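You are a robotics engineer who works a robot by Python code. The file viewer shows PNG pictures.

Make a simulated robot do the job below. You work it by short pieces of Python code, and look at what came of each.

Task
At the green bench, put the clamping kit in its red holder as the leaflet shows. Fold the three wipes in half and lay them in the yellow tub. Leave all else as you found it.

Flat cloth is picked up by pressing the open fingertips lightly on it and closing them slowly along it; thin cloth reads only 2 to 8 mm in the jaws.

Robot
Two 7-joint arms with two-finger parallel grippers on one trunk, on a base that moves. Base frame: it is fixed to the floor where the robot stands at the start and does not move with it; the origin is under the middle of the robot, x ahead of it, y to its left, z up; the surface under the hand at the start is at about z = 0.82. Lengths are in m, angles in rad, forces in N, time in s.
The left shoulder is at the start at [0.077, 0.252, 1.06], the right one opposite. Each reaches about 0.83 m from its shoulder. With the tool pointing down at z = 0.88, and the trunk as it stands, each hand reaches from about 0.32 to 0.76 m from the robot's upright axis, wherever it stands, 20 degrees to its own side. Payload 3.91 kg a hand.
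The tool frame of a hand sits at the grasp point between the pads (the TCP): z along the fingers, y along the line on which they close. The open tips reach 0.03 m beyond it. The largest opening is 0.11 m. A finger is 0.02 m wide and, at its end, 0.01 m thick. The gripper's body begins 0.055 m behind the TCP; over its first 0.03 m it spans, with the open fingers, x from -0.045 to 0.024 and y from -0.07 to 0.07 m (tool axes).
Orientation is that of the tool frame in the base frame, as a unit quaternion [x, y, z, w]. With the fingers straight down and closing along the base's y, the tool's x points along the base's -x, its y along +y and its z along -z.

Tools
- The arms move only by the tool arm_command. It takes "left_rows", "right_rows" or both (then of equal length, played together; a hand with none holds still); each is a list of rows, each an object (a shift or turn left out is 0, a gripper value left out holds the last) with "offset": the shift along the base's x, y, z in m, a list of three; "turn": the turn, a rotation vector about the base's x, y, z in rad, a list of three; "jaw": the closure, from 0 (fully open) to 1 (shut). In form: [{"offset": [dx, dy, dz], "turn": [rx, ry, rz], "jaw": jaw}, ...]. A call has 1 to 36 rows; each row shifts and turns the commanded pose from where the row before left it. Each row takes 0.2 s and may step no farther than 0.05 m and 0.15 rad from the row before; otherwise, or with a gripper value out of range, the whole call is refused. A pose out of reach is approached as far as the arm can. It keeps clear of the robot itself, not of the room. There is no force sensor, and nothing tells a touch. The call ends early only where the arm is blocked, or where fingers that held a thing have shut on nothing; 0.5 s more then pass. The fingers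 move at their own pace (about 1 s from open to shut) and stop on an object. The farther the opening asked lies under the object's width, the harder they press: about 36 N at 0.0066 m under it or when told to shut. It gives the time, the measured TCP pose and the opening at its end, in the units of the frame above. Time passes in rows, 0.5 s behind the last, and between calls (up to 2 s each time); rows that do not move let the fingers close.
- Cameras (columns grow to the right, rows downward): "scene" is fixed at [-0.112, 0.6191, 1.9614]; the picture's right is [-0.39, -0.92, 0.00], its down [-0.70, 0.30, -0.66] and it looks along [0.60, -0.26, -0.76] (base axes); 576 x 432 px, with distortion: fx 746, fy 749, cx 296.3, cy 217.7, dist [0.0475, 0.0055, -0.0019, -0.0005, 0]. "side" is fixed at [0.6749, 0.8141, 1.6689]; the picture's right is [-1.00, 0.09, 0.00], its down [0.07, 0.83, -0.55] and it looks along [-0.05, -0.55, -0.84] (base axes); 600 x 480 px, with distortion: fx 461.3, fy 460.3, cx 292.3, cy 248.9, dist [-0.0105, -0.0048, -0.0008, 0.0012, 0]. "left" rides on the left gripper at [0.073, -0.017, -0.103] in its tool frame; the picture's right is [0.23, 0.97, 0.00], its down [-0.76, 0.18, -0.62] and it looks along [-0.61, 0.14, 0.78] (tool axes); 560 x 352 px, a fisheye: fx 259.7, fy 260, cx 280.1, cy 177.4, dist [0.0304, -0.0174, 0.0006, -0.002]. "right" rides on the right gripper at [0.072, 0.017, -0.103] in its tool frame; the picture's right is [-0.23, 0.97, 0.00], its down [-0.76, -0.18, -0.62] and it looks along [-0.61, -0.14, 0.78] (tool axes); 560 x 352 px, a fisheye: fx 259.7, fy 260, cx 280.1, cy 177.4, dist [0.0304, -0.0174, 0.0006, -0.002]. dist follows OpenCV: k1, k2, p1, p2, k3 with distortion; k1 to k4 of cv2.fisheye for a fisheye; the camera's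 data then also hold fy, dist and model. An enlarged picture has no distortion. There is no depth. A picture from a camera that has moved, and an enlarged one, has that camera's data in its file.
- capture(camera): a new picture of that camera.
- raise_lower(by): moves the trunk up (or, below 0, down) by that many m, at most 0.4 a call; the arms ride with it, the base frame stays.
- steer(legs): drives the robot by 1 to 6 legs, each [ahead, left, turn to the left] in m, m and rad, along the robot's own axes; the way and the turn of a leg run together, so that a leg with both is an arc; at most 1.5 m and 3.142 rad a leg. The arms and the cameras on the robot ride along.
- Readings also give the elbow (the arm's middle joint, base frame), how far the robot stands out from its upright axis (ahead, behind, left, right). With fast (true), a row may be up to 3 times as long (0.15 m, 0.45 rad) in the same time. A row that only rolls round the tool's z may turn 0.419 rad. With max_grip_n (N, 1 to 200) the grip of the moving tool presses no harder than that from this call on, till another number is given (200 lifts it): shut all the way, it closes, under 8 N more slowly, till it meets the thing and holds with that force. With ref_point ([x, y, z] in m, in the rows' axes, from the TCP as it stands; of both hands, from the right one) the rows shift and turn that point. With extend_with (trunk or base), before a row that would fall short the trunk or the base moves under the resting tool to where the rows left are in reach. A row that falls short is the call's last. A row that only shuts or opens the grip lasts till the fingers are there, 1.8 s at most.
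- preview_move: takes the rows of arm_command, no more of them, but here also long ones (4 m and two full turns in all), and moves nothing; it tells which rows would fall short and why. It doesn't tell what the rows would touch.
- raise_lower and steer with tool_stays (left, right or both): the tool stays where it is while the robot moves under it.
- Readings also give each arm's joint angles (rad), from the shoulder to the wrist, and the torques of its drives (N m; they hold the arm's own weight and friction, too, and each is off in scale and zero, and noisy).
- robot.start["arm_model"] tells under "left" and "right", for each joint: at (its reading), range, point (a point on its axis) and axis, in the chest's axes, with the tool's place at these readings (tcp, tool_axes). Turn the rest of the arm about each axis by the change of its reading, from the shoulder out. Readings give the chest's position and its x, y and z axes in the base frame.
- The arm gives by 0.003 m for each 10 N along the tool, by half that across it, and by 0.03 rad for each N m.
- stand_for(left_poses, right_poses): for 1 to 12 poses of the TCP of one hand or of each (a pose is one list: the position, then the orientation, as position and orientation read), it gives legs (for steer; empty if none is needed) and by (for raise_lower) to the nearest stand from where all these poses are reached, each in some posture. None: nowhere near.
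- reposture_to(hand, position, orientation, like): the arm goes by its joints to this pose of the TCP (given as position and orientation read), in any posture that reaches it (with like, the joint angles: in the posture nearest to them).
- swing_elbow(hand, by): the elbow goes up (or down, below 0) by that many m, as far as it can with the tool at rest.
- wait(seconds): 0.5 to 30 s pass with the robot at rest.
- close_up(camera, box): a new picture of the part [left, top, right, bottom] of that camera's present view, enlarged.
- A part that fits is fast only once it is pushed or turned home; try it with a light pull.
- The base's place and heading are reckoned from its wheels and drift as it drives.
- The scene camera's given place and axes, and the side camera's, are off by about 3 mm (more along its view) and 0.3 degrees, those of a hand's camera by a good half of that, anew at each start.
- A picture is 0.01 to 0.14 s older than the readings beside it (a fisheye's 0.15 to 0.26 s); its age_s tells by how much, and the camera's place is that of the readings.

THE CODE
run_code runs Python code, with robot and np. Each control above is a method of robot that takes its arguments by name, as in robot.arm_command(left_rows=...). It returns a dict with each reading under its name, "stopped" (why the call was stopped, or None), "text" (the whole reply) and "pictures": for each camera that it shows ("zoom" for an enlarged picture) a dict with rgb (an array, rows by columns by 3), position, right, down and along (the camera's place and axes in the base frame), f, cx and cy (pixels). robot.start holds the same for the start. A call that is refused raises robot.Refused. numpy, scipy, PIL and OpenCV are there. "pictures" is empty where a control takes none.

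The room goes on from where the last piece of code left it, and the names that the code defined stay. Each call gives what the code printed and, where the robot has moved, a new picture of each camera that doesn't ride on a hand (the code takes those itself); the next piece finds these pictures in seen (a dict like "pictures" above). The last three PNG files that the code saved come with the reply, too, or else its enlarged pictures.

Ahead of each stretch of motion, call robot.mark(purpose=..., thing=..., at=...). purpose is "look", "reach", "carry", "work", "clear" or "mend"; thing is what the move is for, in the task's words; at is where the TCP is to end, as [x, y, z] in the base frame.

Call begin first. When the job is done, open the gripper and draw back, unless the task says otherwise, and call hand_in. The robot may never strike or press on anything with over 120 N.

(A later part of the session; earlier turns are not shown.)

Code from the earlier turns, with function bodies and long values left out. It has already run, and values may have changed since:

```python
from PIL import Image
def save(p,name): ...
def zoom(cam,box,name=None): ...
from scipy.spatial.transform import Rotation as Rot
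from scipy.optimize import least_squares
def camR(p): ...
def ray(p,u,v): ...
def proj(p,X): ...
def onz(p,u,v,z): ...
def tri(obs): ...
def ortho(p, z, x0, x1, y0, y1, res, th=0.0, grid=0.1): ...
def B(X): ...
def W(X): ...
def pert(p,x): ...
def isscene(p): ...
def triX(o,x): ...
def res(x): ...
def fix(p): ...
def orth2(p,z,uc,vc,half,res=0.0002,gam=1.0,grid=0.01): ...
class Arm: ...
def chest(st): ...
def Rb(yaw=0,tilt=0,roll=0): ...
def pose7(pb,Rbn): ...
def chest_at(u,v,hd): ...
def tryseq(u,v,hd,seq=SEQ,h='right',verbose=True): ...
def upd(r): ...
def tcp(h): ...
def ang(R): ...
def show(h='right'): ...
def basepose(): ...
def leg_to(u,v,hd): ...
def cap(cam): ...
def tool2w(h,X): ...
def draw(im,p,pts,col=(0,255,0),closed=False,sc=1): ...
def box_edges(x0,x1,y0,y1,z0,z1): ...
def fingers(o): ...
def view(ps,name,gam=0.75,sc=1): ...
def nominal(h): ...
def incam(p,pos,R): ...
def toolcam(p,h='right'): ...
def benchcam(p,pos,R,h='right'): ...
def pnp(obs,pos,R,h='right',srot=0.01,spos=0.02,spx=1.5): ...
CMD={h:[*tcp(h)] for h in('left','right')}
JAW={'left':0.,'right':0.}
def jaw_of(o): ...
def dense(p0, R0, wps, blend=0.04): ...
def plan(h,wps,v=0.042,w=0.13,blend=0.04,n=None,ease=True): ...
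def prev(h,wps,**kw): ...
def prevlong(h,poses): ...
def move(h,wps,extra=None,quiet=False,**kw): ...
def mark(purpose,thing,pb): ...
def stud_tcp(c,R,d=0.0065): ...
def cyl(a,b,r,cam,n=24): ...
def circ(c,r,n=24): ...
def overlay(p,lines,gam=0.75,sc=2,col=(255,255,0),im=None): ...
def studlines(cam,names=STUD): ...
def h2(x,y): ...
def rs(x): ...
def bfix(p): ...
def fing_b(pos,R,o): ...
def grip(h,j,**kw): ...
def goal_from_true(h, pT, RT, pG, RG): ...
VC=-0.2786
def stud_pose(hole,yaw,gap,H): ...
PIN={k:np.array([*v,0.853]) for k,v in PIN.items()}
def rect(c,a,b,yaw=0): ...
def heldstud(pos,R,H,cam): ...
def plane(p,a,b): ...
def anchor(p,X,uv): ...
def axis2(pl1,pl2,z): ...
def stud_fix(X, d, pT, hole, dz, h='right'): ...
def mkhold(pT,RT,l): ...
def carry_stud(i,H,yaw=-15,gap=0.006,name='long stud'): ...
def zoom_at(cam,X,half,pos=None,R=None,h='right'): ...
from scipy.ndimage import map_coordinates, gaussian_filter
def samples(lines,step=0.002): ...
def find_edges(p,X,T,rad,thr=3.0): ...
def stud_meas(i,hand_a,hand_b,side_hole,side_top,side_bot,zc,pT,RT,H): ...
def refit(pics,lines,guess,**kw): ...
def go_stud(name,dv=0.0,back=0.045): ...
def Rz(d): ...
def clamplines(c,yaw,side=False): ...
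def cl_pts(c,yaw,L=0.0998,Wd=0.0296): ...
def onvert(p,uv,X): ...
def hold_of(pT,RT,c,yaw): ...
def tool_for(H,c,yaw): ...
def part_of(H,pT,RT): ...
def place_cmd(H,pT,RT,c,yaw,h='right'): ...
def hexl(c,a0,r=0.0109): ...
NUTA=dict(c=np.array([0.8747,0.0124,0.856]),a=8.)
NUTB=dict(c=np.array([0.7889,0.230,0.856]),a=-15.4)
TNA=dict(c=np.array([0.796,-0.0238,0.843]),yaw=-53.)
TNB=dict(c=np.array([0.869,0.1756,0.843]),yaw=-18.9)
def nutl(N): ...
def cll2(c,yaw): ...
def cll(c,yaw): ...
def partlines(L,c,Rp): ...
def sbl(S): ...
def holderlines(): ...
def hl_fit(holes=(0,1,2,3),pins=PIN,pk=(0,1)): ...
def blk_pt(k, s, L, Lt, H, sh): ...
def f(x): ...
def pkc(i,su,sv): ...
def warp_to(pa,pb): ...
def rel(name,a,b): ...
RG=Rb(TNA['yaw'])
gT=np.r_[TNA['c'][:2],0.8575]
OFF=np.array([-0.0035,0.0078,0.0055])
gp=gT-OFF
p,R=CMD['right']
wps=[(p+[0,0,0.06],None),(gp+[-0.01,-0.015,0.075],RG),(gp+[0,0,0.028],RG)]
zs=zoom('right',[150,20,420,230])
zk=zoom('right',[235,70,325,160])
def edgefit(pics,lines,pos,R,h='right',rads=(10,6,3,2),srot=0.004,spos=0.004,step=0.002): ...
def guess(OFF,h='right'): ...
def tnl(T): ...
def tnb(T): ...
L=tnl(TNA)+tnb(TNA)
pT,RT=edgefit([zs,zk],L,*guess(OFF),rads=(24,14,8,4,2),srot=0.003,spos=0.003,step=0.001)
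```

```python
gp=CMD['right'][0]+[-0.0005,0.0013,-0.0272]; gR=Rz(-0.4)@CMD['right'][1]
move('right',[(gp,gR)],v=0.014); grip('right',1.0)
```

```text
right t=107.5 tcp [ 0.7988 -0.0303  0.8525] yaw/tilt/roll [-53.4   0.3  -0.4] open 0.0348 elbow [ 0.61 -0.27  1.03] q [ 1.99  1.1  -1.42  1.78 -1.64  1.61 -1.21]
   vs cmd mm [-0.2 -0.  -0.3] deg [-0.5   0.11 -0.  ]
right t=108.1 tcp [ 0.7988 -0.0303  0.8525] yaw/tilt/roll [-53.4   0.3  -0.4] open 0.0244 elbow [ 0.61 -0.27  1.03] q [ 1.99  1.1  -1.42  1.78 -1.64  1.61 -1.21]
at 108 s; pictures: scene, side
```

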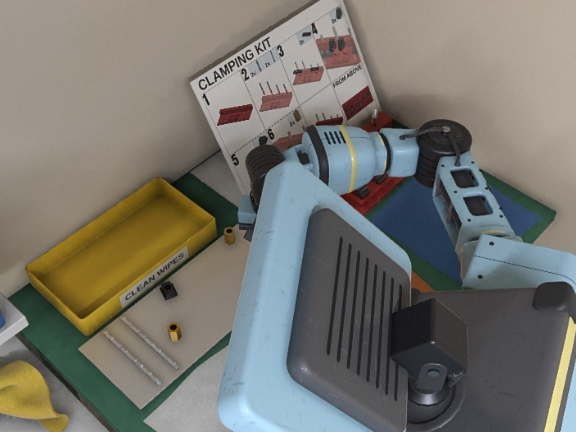

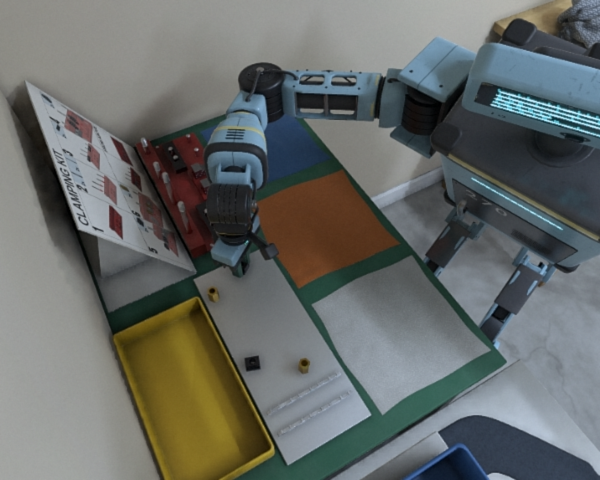

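```python
zs=zoom('right',[150,20,420,230]); zk=zoom('right',[235,90,335,190])
def tnl(T): return [rect(T['c'],0.026,0.0165,T['yaw']),circ(T['c'],0.0062)]
L=tnl(TNA)+tnb(TNA)
pT,RT=edgefit([zs,zk],L,gT,RG,rads=(14,8,4,2),srot=0.002,spos=0.003,step=0.001)
HOLD=hold_of(pT,RT,TNA['c'],TNA['yaw']); print(pT,ang(RT),HOLD)
Image.fromarray(overlay(benchcam(zk,pT,RT),L,gam=0.5)).save('a.png')
```

```text
edgefit d [-0.25  0.01 -1.  ] rot [ 0.01 -0.02 -0.04] n 256 inl 207 med 0.34
[ 0.7957 -0.0238  0.8565] [-53.   0.   0.] {'p': array([-0.0002,  0.0002,  0.0135]), 'R': array([[-1.    ,  0.0007, -0.0001],
       [ 0.0007,  1.    ,  0.0003],
       [ 0.0001,  0.0003, -1.    ]])}
at 108 s; pictures: a.png
```

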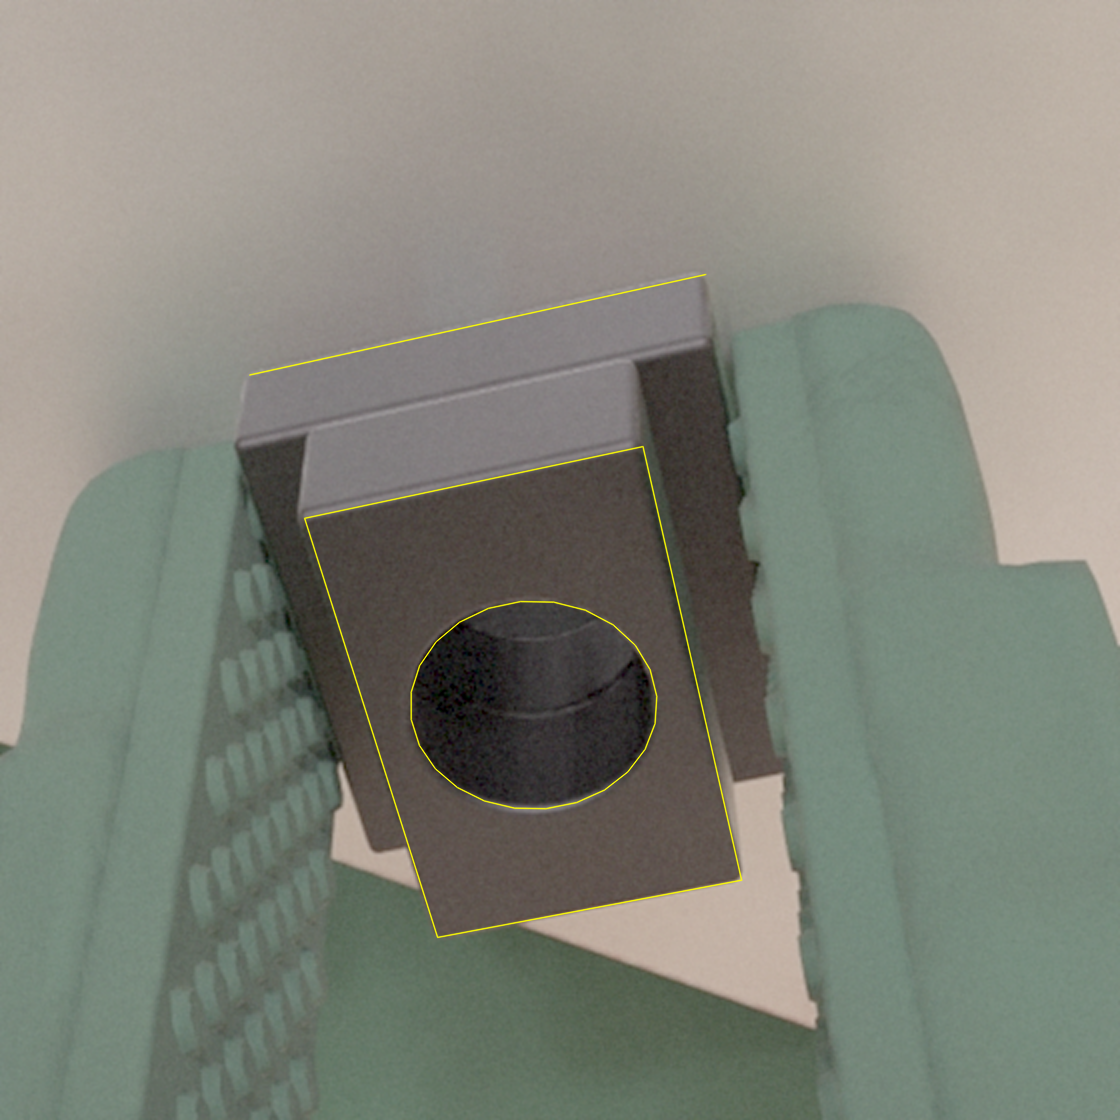

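```python
def carry_to_pin(H,pin,yaw,height,thing,OFF,lift=0.06,via=None,gap=0.005):
    pG,RG=tool_for(H,PIN[pin]+[0,0,gap+height],yaw); RGc=Rz(-0.5)@RG; gp=pG-OFF; p=CMD['right'][0]; print(pG,ang(RG))
    wps=[(p+[0,0,lift],None)]+(via or [])+[(gp+[0,0,0.028],RGc),(gp,RGc)]; bl=[0.03]+[0.08]*len(via or [])+[0.02]
    rows,_=plan('right',wps,blend=bl); t=robot.preview_move(right_rows=rows[:36])['text']; print(t); assert 'every row' in t
    mark('carry',thing,gp-[0,0,gap+0.0235]); move('right',wps,blend=bl)
OFF=np.array([-0.0025,0.008,0.0045])
carry_to_pin(HOLD,'T2',-90,0.017,'T-nut',OFF)
```

```text
[ 0.7484 -0.1834  0.8885] [-90.   0.   0.]
every row is in reach
right t=110.3 tcp [ 0.7505 -0.1912  0.8839] yaw/tilt/roll [-90.6   0.   -0.3] open 0.0244 elbow [ 0.49 -0.36  1.06] q [ 1.99  1.54 -1.38  1.9  -1.56  1.62 -0.88]
   vs cmd mm [-0.4  0.3 -0.1] deg [-0.02  0.27 -0.1 ]
at 110 s; pictures: scene, side
```

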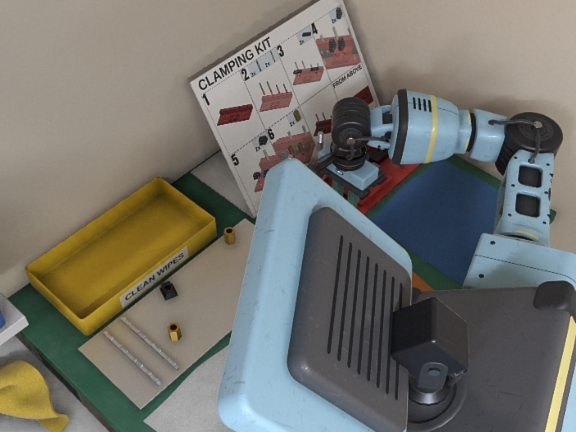

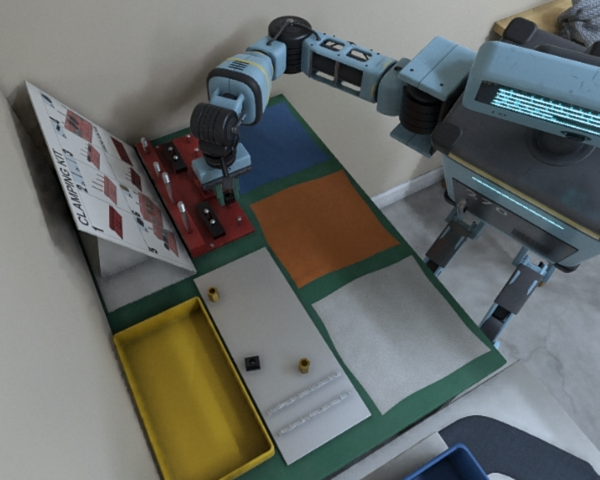

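```python
TNL=tnl(dict(c=np.zeros(3),yaw=0))
def check_pin(H,pin,Lpart,pins,OFF,box=[150,0,440,230],rads=(10,6,3,2),extra=[]):
    zs=zoom('right',box); zk=zoom('right',[215,20,385,190])
    L=[circ(PIN[k],0.003) for k in pins]+[circ(PIN[k]-[0,0,.002],0.005) for k in pins]+[rect([0.8586,VC,0.857],0.034,0.36)]+extra
    pT,RT=edgefit([zs,zk],L,*guess(OFF),rads=rads,srot=0.003,spos=0.003,step=0.004)
    c,Rp=part_of(H,pT,RT); print('part-pin mm',(c-PIN[pin])*1000,Rot.from_matrix(Rp).as_euler('ZYX',degrees=True),'OFF',pT-CMD['right'][0])
    Image.fromarray(overlay(benchcam(zs,pT,RT),[circ(PIN[k],0.003) for k in PIN]+partlines(Lpart,c,Rp))).save('a.png')
    zc=zoom_at('side',PIN[pin]+[0,0,0.01],24); Image.fromarray(overlay(bfix(zc),holderlines()+partlines(Lpart,c,Rp),gam=0.55)).save('b.png')
    return pT,RT,zs,zk,zc
pT,RT,zs,zk,zc=check_pin(HOLD,'T2',TNL,['T1','L1','L2'],OFF)
```

```text
edgefit d [ 0.73 -0.27  6.58] rot [ 0.06 -0.03 -0.11] n 351 inl 197 med 0.81
part-pin mm [ 0.2984 -0.0063 28.4781] [-90.1659   0.0322  -0.2407] OFF [-0.0021  0.008   0.011 ]
at 110 s; pictures: a.png, b.png
```

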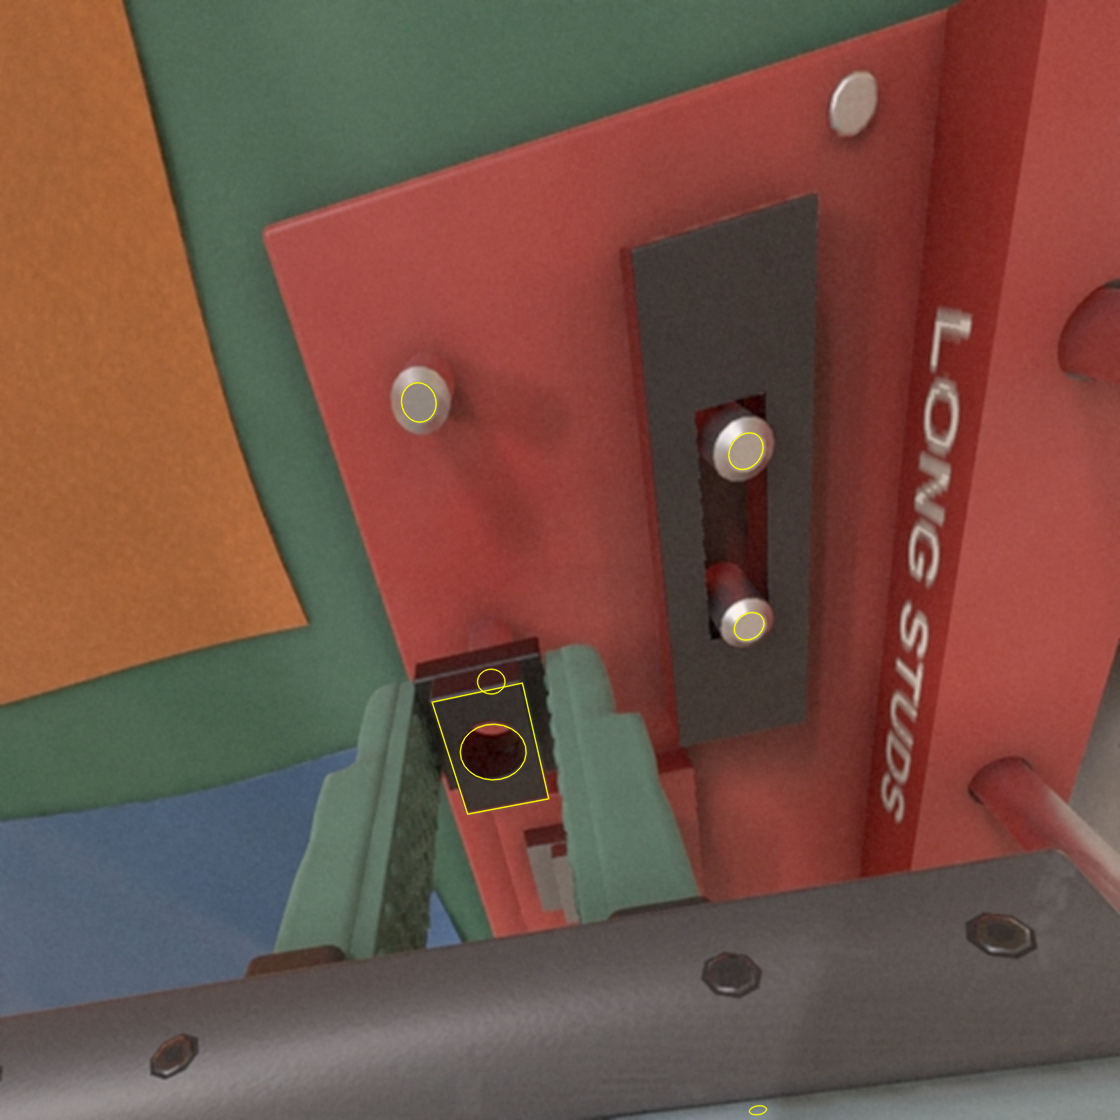

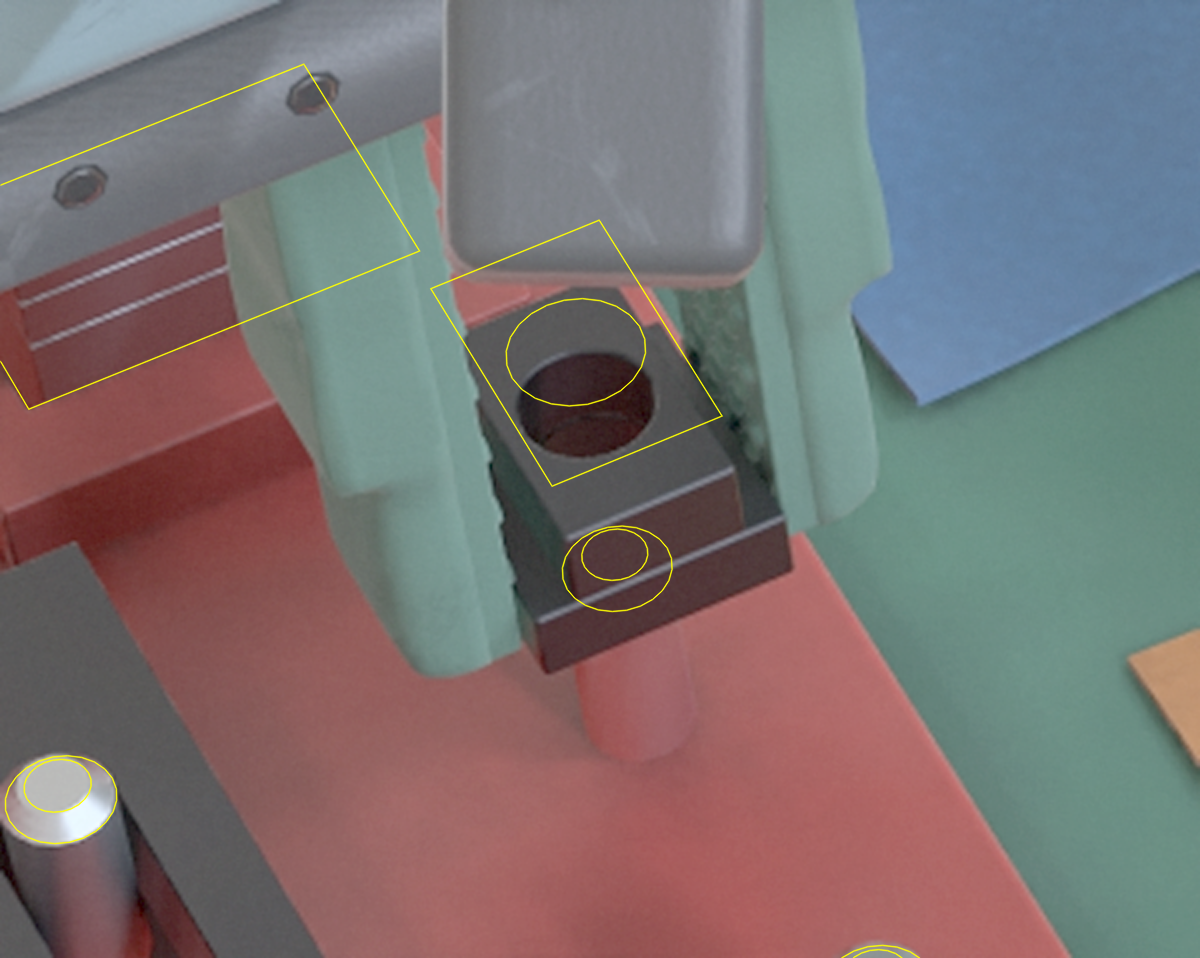

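```python
r=upd(robot.wait(seconds=0.5)); show()
pT,RT,zs,zk,zc=check_pin(HOLD,'T2',TNL,['T1','L1','L2'],OFF)
```

```text
right t=110.8 tcp [ 0.7505 -0.1911  0.8836] yaw/tilt/roll [-90.5  -0.   -0.2] open 0.0244 elbow [ 0.49 -0.36  1.06] q [ 1.99  1.54 -1.38  1.9  -1.56  1.62 -0.88]
edgefit d [0.52 0.03 0.14] rot [ 0.03 -0.03 -0.08] n 333 inl 188 med 0.77
part-pin mm [ 0.0619  0.4387 21.7374] [-90.0351   0.0635  -0.1448] OFF [-0.0024  0.0084  0.0042]
at 111 s; pictures: scene, side, a.png, b.png
```

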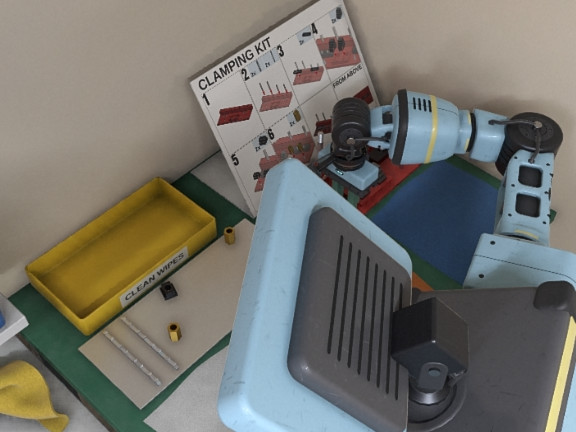

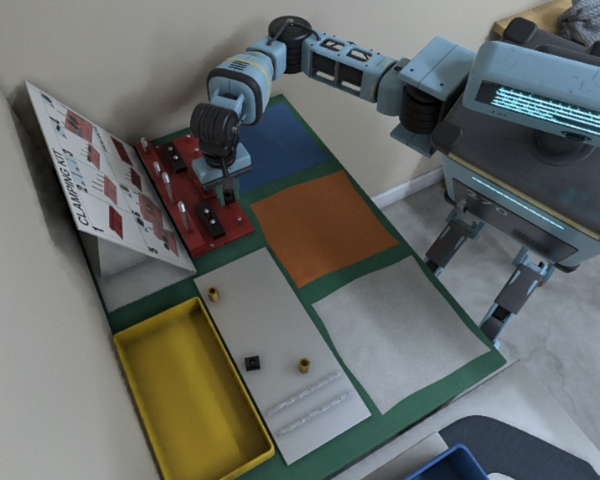

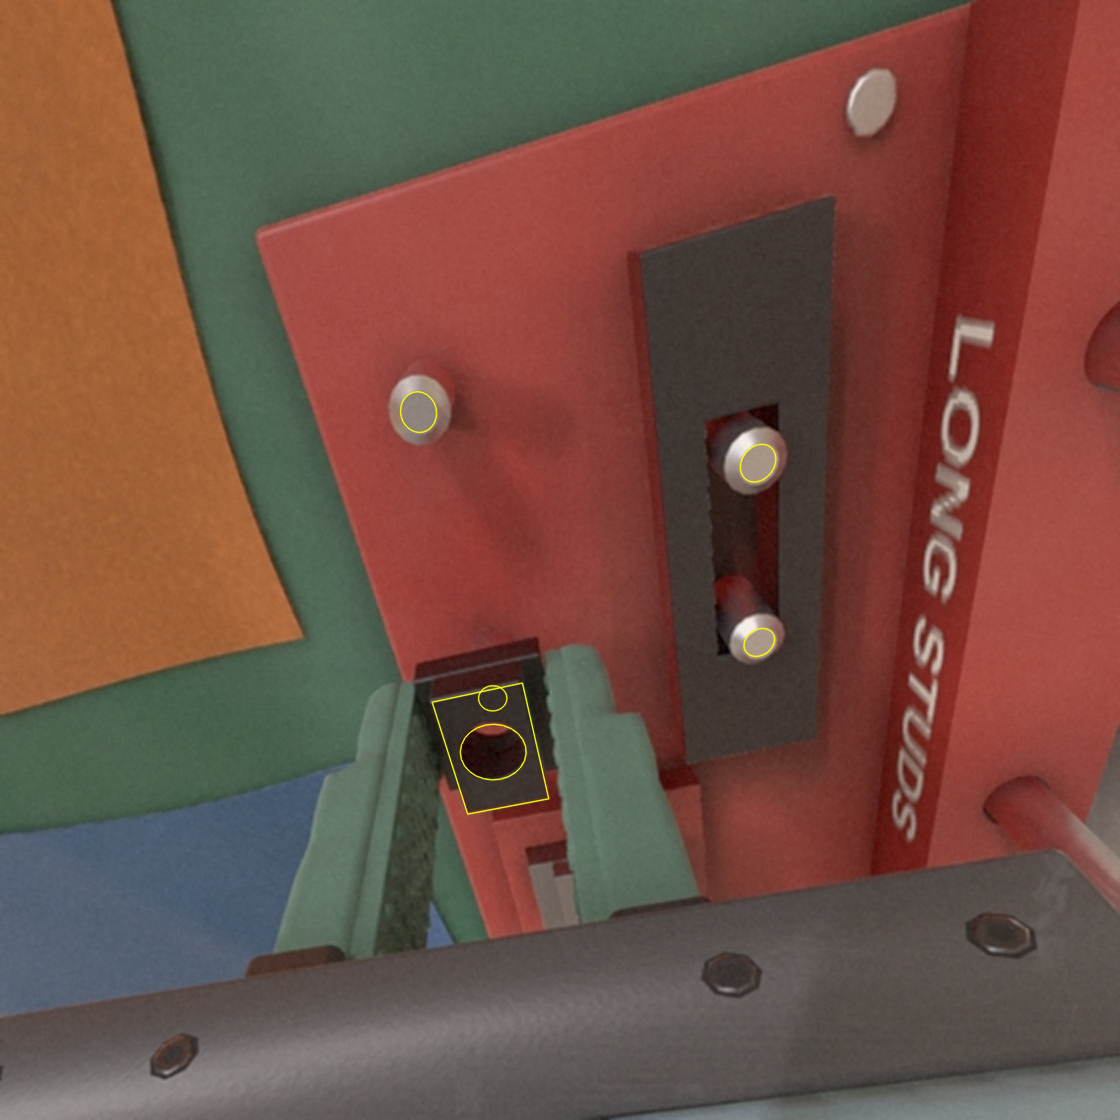

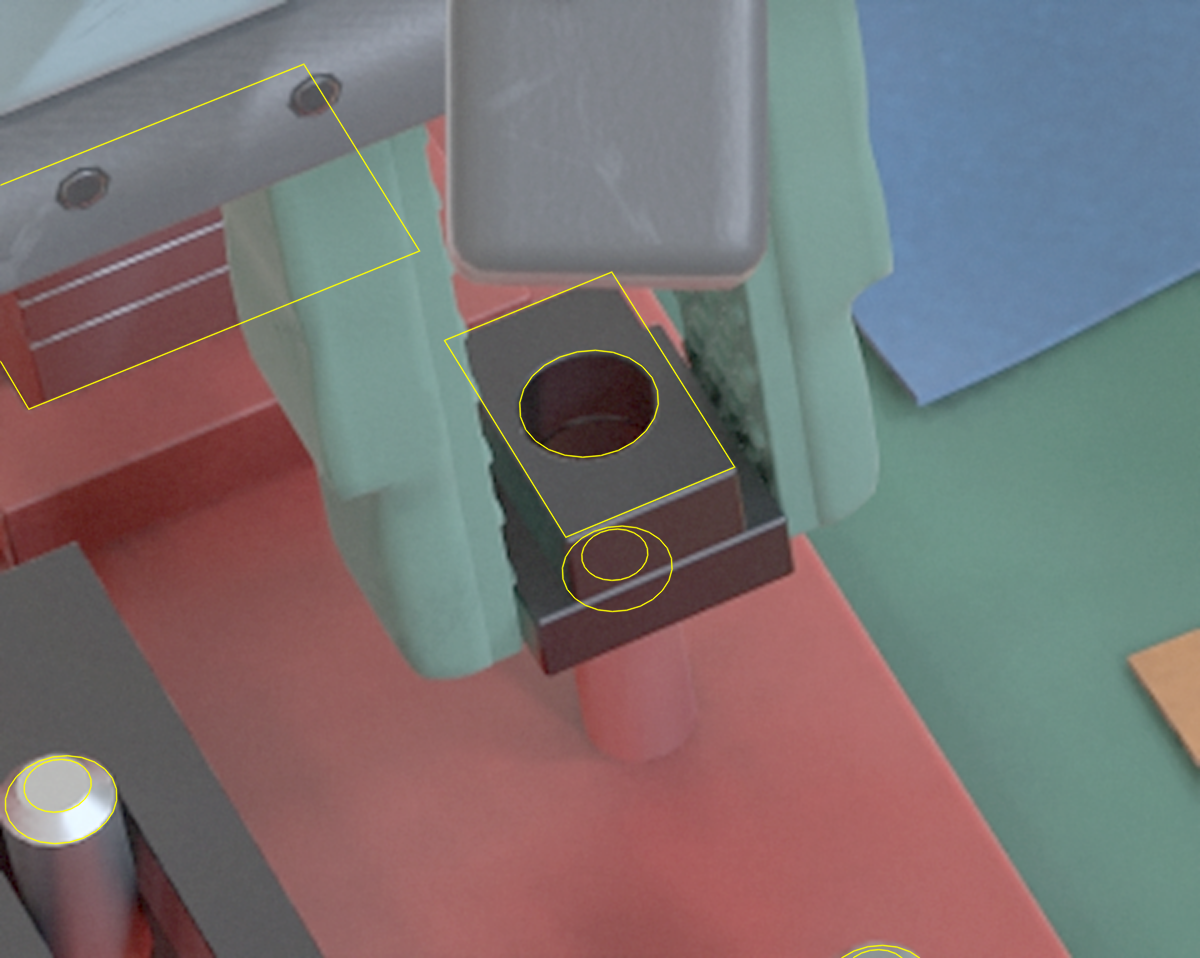

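```python
def move(h,wps,extra=None,quiet=False,settle=0,**kw):
    rows,end=plan(h,wps,**kw); rows=rows+[{'offset':[0.,0.,0.]}]*settle
    for i in range(0,len(rows),36):
        r=upd(robot.arm_command(**{h+'_rows':rows[i:i+36]},**(extra or {})))
        if r.get('stopped') or 'short' in r['text']:
            print(r['text']); CMD[h]=[*tcp(h)]; JAW[h]=end[2]; raise RuntimeError('move ended early')
    CMD[h]=[end[0],end[1]]; JAW[h]=end[2]
    if not quiet: show(h); p,R=tcp(h); print('   vs cmd mm',np.round((p-end[0])*1000,1),'deg',np.round(np.degrees(Rot.from_matrix(R@end[1].T).as_rotvec()),2))
    return r
def lower_on_pin(H,pT,RT,pin,height):
    c,Rp=part_of(H,pT,RT); d=np.r_[(PIN[pin]-c)[:2],0.8292+height-c[2]]; p0=CMD['right'][0]
    move('right',[(p0+[d[0],d[1],-0.003],None),(p0+d,None)],v=0.007,blend=0.001,settle=1)
    zk=zoom('right',[225,70,345,200]); zc=zoom_at('side',PIN[pin],30)
    Image.fromarray(np.hstack([overlay(zk,[],sc=1,gam=0.55)[:479],overlay(zc,[],sc=1,gam=0.55)[:479]])).save('a.png')
lower_on_pin(HOLD,pT,RT,'T2',0.017)
```

```text
right t=112.2 tcp [ 0.751  -0.1913  0.8563] yaw/tilt/roll [-90.5  -0.   -0.2] open 0.0244 elbow [ 0.49 -0.36  1.06] q [ 1.94  1.54 -1.41  1.9  -1.59  1.54 -0.88]
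   vs cmd mm [0.2 0.6 0.8] deg [ 0.04  0.17 -0.01]
at 112 s; pictures: scene, side, a.png
```

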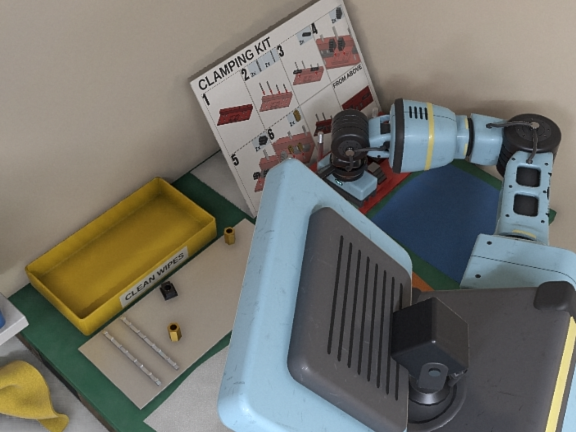

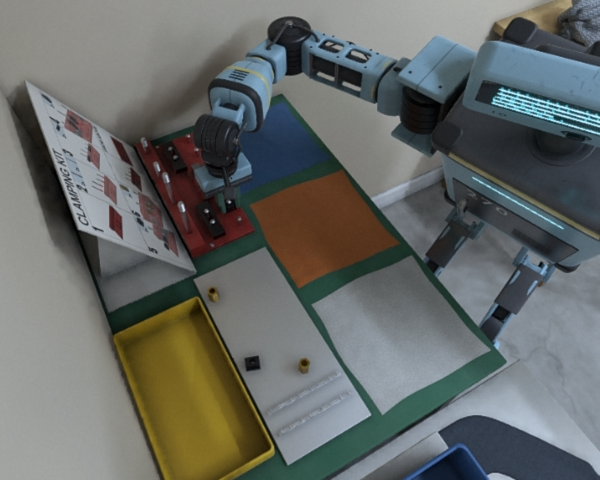

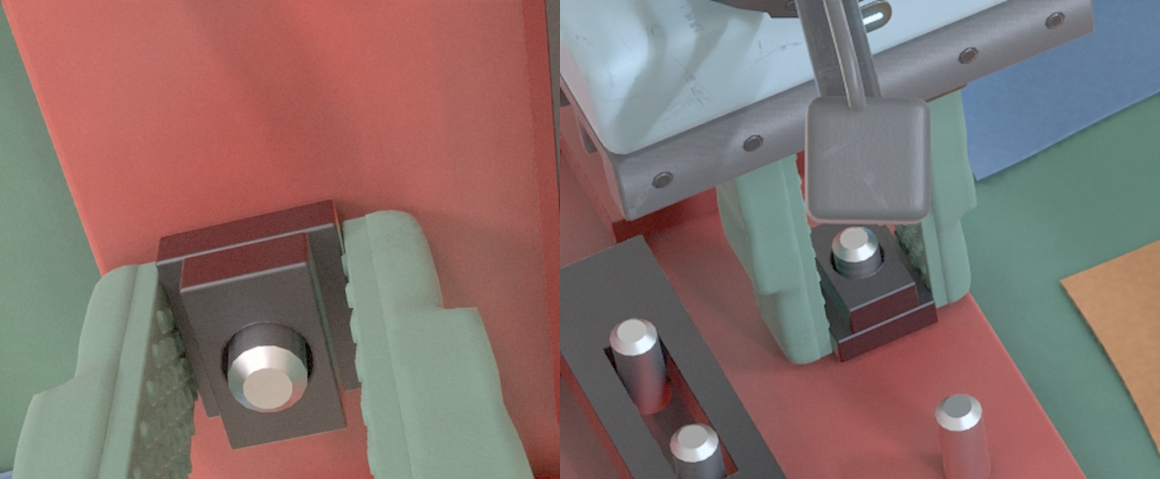

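```python
mark('clear','T-nut',CMD['right'][0]+[0,0,0.05])
grip('right',jaw_of(0.035))
RG=Rb(TNB['yaw']); gT=np.r_[TNB['c'][:2],0.8572]
OFF=np.array([-0.0042,0.0058,0.0045]); gp=gT-OFF; p,R=CMD['right']; RGc=Rz(-0.55)@RG
wps=[(p+[0,0,0.055],None),(np.array([0.79,0.0,0.935]),Rb(-55)),(gp+[0,0,0.07],RGc),(gp+[0,0,0.028],RGc)]
prev('right',wps,blend=[0.03,0.08,0.03])
mark('reach','T-nut',gp); move('right',wps,blend=[0.03,0.08,0.03],settle=1)
zs=zoom('right',[150,20,420,230]); zk=zoom('right',[235,70,325,160])
L=tnl(TNB)+tnb(TNB)
pT,RT=edgefit([zs,zk],L,*guess(OFF),rads=(24,14,8,4,2),srot=0.002,spos=0.003,step=0.001)
print(pT,ang(RT),'OFF',pT-CMD['right'][0],'to go',(gT-pT)*1000)
Image.fromarray(np.hstack([overlay(benchcam(zs,pT,RT),L+nutl(NUTB),sc=1),overlay(benchcam(zk,pT,RT),L,sc=1,gam=0.5)])).save('a.png')
```

```text
right t=112.8 tcp [ 0.7508 -0.1912  0.8555] yaw/tilt/roll [-90.5   0.1  -0.1] open 0.0354 elbow [ 0.49 -0.36  1.06] q [ 1.94  1.54 -1.41  1.9  -1.59  1.54 -0.88]
14 rows: every row is in reach
right t=116.1 tcp [0.8729 0.1704 0.8802] yaw/tilt/roll [-19.3  -0.1  -0.5] open 0.0354 elbow [ 0.68 -0.07  1.05] q [ 2.08  0.45 -1.43  1.13 -1.66  1.66 -1.8 ]
   vs cmd mm [-0.3  0.6 -0.5] deg [-0.38  0.28  0.16]
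edgefit d [ 2.14  0.28 -1.01] rot [-0.01 -0.02  0.06] n 263 inl 215 med 0.45
[0.8709 0.1765 0.8837] [-18.7  -0.1  -0.5] OFF [-0.0023  0.0067  0.003 ] to go [ -1.872   -0.9059 -26.4879]
at 116 s; pictures: scene, side, a.png
```

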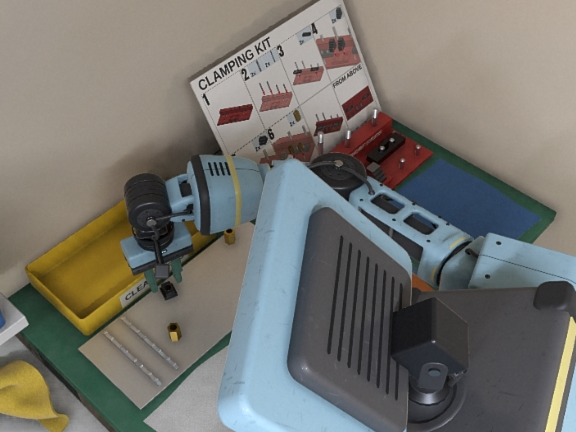

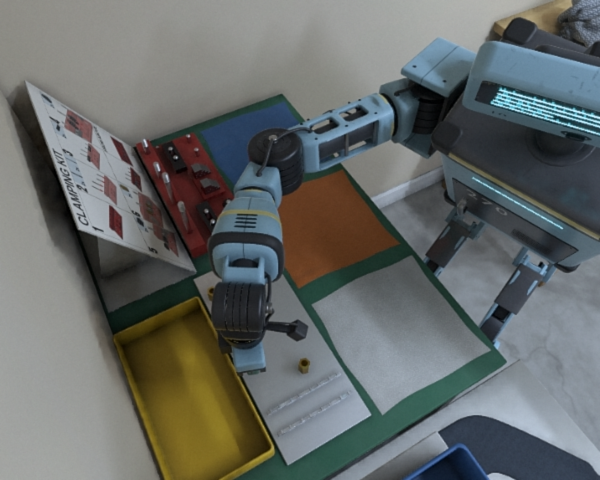

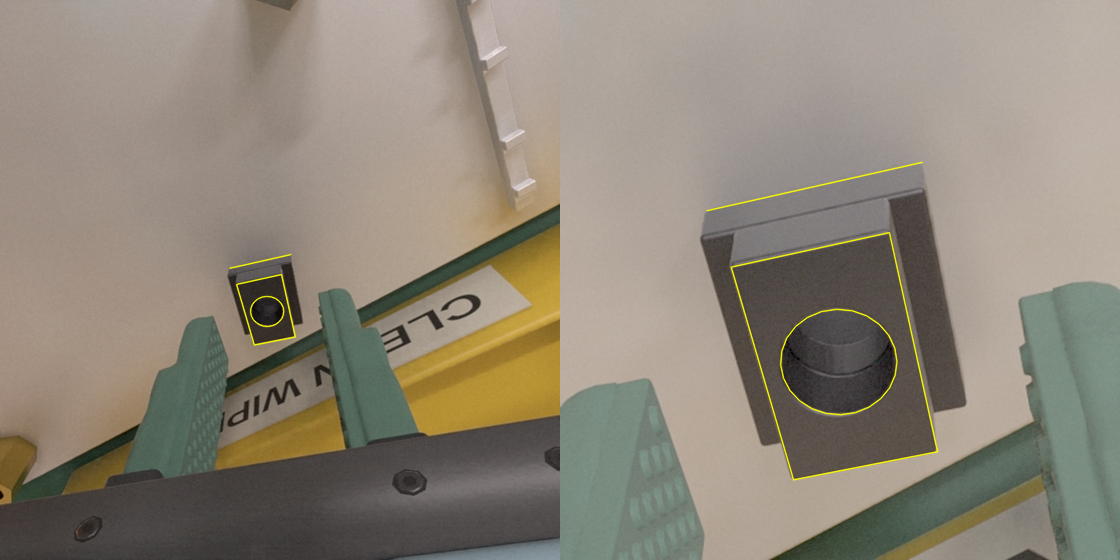

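```python
gp=CMD['right'][0]+(gT-pT)+[0,0,-0.0003]
move('right',[(gp,None)],v=0.014); grip('right',1.0)
zs=zoom('right',[150,20,420,230]); zk=zoom('right',[235,90,335,190])
pT,RT=edgefit([zs,zk],L,gT,RG,rads=(14,8,4,2),srot=0.002,spos=0.003,step=0.001)
HOLD=hold_of(pT,RT,TNB['c'],TNB['yaw']); print(pT,ang(RT),HOLD)
Image.fromarray(overlay(benchcam(zk,pT,RT),L,gam=0.5,sc=1)).save('a.png')
```

```text
right t=117.4 tcp [0.8715 0.1694 0.8537] yaw/tilt/roll [-19.4  -0.   -0.5] open 0.0354 elbow [ 0.68 -0.07  1.03] q [ 2.04  0.46 -1.44  1.14 -1.68  1.62 -1.79]
   vs cmd mm [ 0.2  0.5 -0.2] deg [-0.43  0.17  0.05]
right t=117.9 tcp [0.8714 0.1696 0.8536] yaw/tilt/roll [-19.4  -0.   -0.5] open 0.0244 elbow [ 0.68 -0.07  1.03] q [ 2.04  0.46 -1.44  1.14 -1.68  1.62 -1.8 ]
edgefit d [-0.09 -0.01  1.06] rot [ 0.    0.03 -0.01] n 258 inl 206 med 0.34
[0.8689 0.1756 0.8583] [-18.9  -0.   -0. ] {'p': array([-0.0001,  0.    ,  0.0153]), 'R': array([[-1.    ,  0.0002,  0.0006],
       [ 0.0002,  1.    , -0.0002],
       [-0.0006, -0.0002, -1.    ]])}
at 118 s; pictures: scene, side, a.png
```

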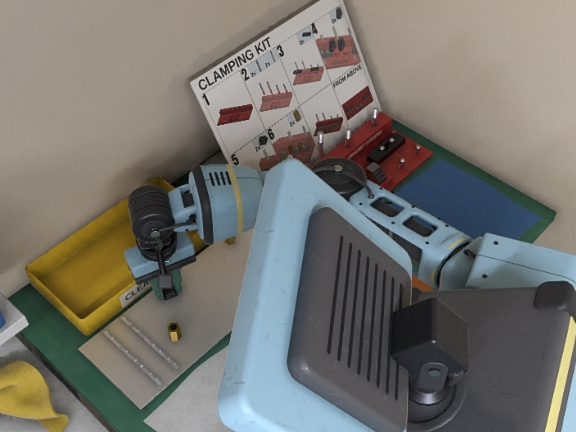

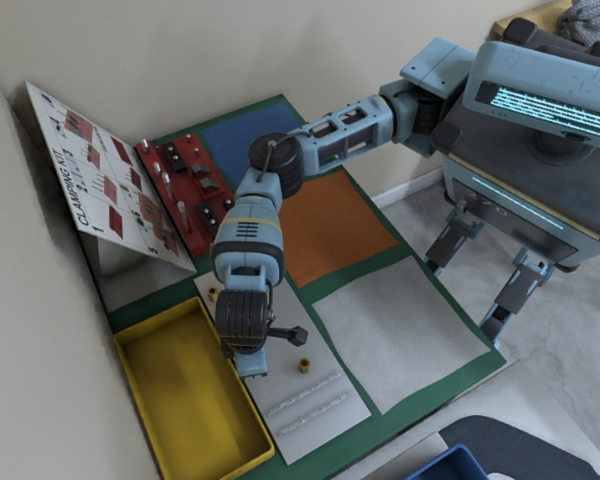

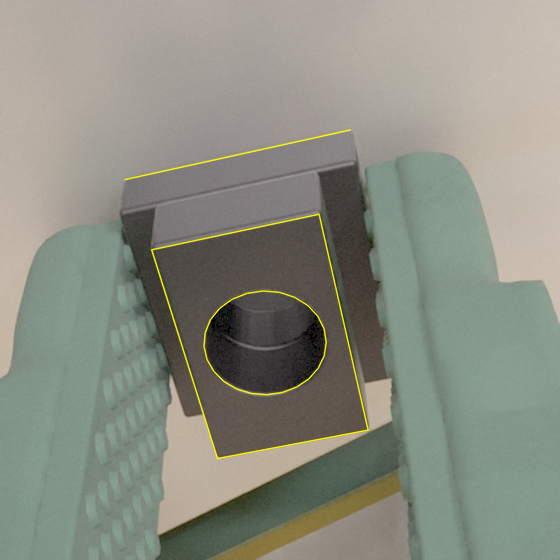

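```python
def carry_to_pin(H,pin,yaw,height,thing,OFF,lift=0.06,via=None,gap=0.005):
    pG,RG=tool_for(H,PIN[pin]+[0,0,gap+height],yaw); RGc=Rz(-0.5)@RG; gp=pG-OFF; p=CMD['right'][0]; print(pG,ang(RG))
    wps=[(p+[0,0,lift],None)]+(via or [])+[(gp+[0,0,0.028],RGc),(gp,RGc)]; bl=[0.03]+[0.08]*len(via or [])+[0.02]
    rows,_=plan('right',wps,blend=bl); t=robot.preview_move(right_rows=rows[:36])['text']; print(t); assert 'every row' in t
    mark('carry',thing,gp-[0,0,gap+0.0235]); move('right',wps,blend=bl,settle=2)
OFF=np.array([-0.0026,0.0082,0.0043])
carry_to_pin(HOLD,'T1',-90,0.017,'T-nut',OFF)
pT,RT,zs,zk,zc=check_pin(HOLD,'T1',TNL,['L1','L2'],OFF,box=[190,40,450,230],extra=cll([0.8035,-0.1666,0.8438],90)[:0])
```

```text
[ 0.7486 -0.1285  0.8903] [-90.  -0.  -0.]
every row is in reach
right t=121.2 tcp [ 0.751  -0.1363  0.8858] yaw/tilt/roll [-90.5   0.3  -0.2] open 0.0244 elbow [ 0.53 -0.34  1.06] q [ 1.98  1.44 -1.35  1.95 -1.57  1.65 -0.72]
   vs cmd mm [-0.2  0.4 -0.2] deg [-0.31  0.22 -0.04]
edgefit d [-0.17 -0.34 -0.48] rot [ 0.01 -0.    0.  ] n 236 inl 147 med 0.6
part-pin mm [-0.427  -0.0454 21.3564] [-89.9843  -0.3023  -0.2155] OFF [-0.003   0.0082  0.0037]
at 121 s; pictures: scene, side, a.png, b.png
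```

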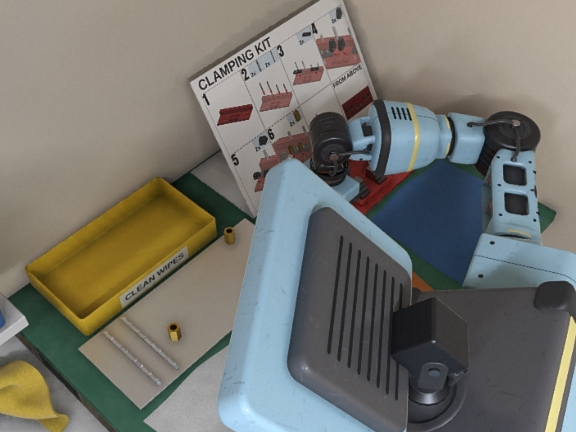

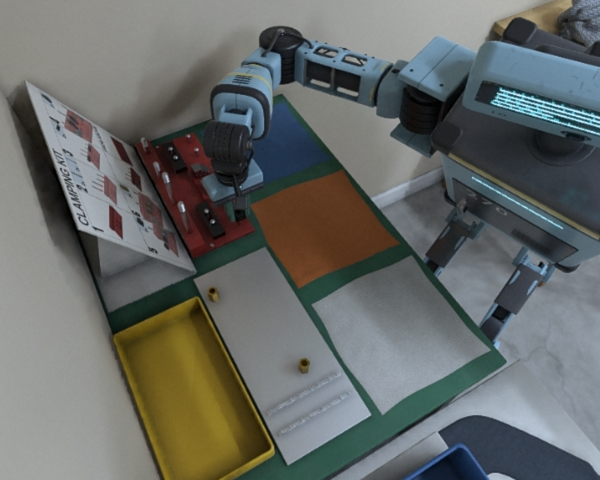

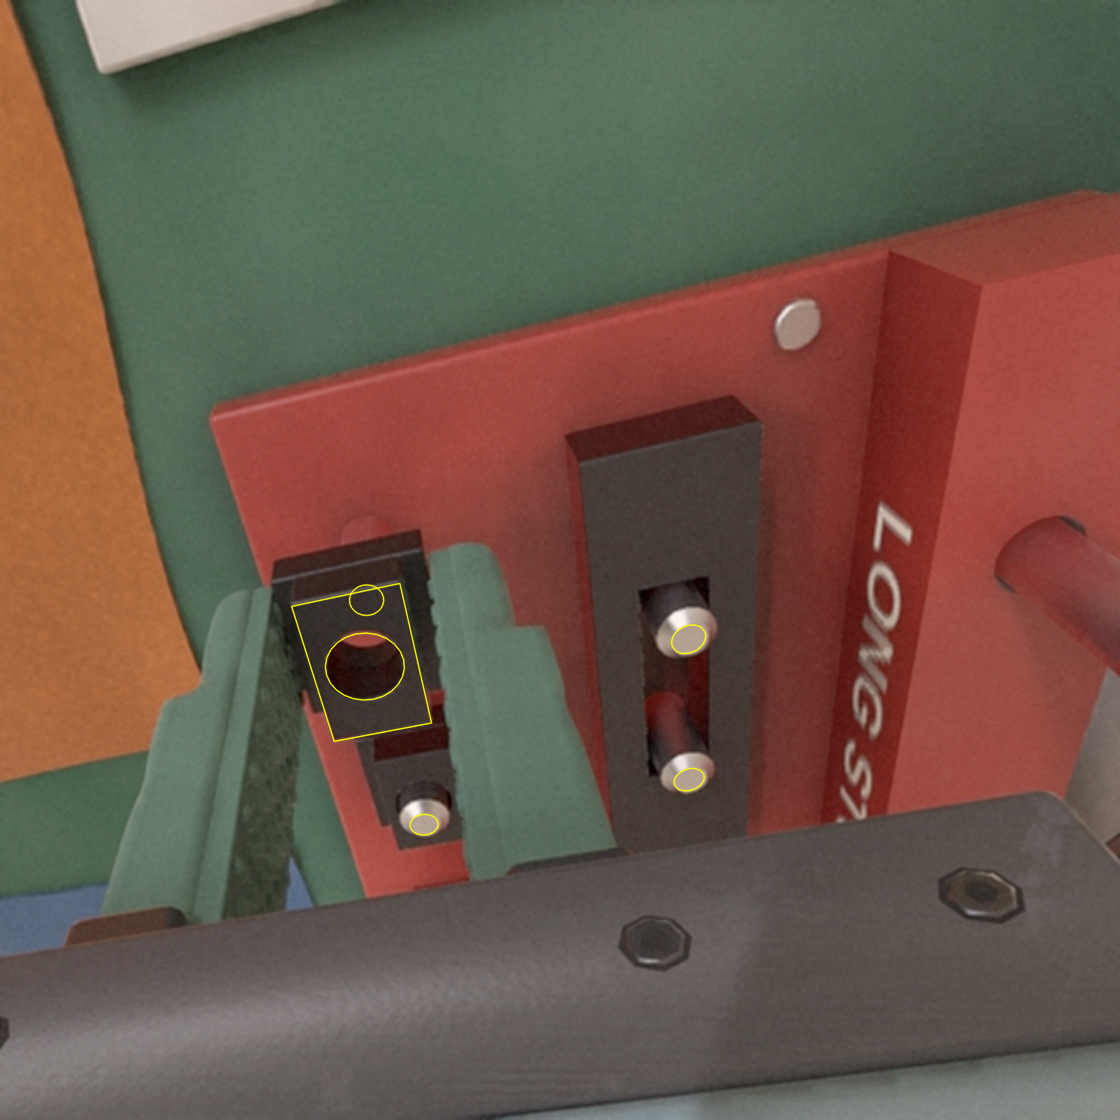

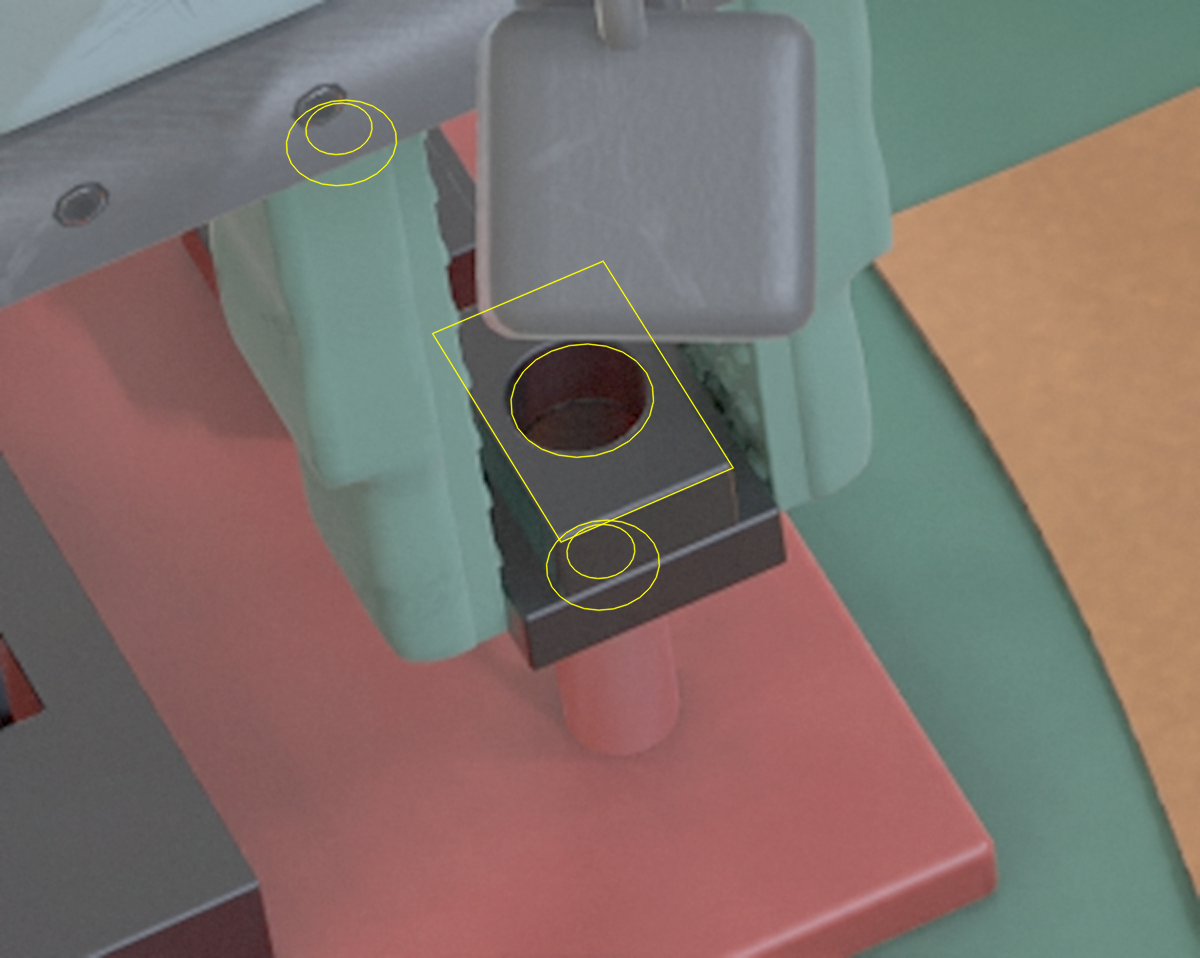

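```python
lower_on_pin(HOLD,pT,RT,'T1',0.017)
```

```text
right t=122.7 tcp [ 0.7514 -0.1356  0.8578] yaw/tilt/roll [-90.4   0.3  -0.1] open 0.0244 elbow [ 0.53 -0.34  1.05] q [ 1.93  1.44 -1.38  1.95 -1.6   1.57 -0.72]
   vs cmd mm [-0.2  1.1 -0. ] deg [-0.35  0.06  0.12]
at 123 s; pictures: scene, side, a.png
```

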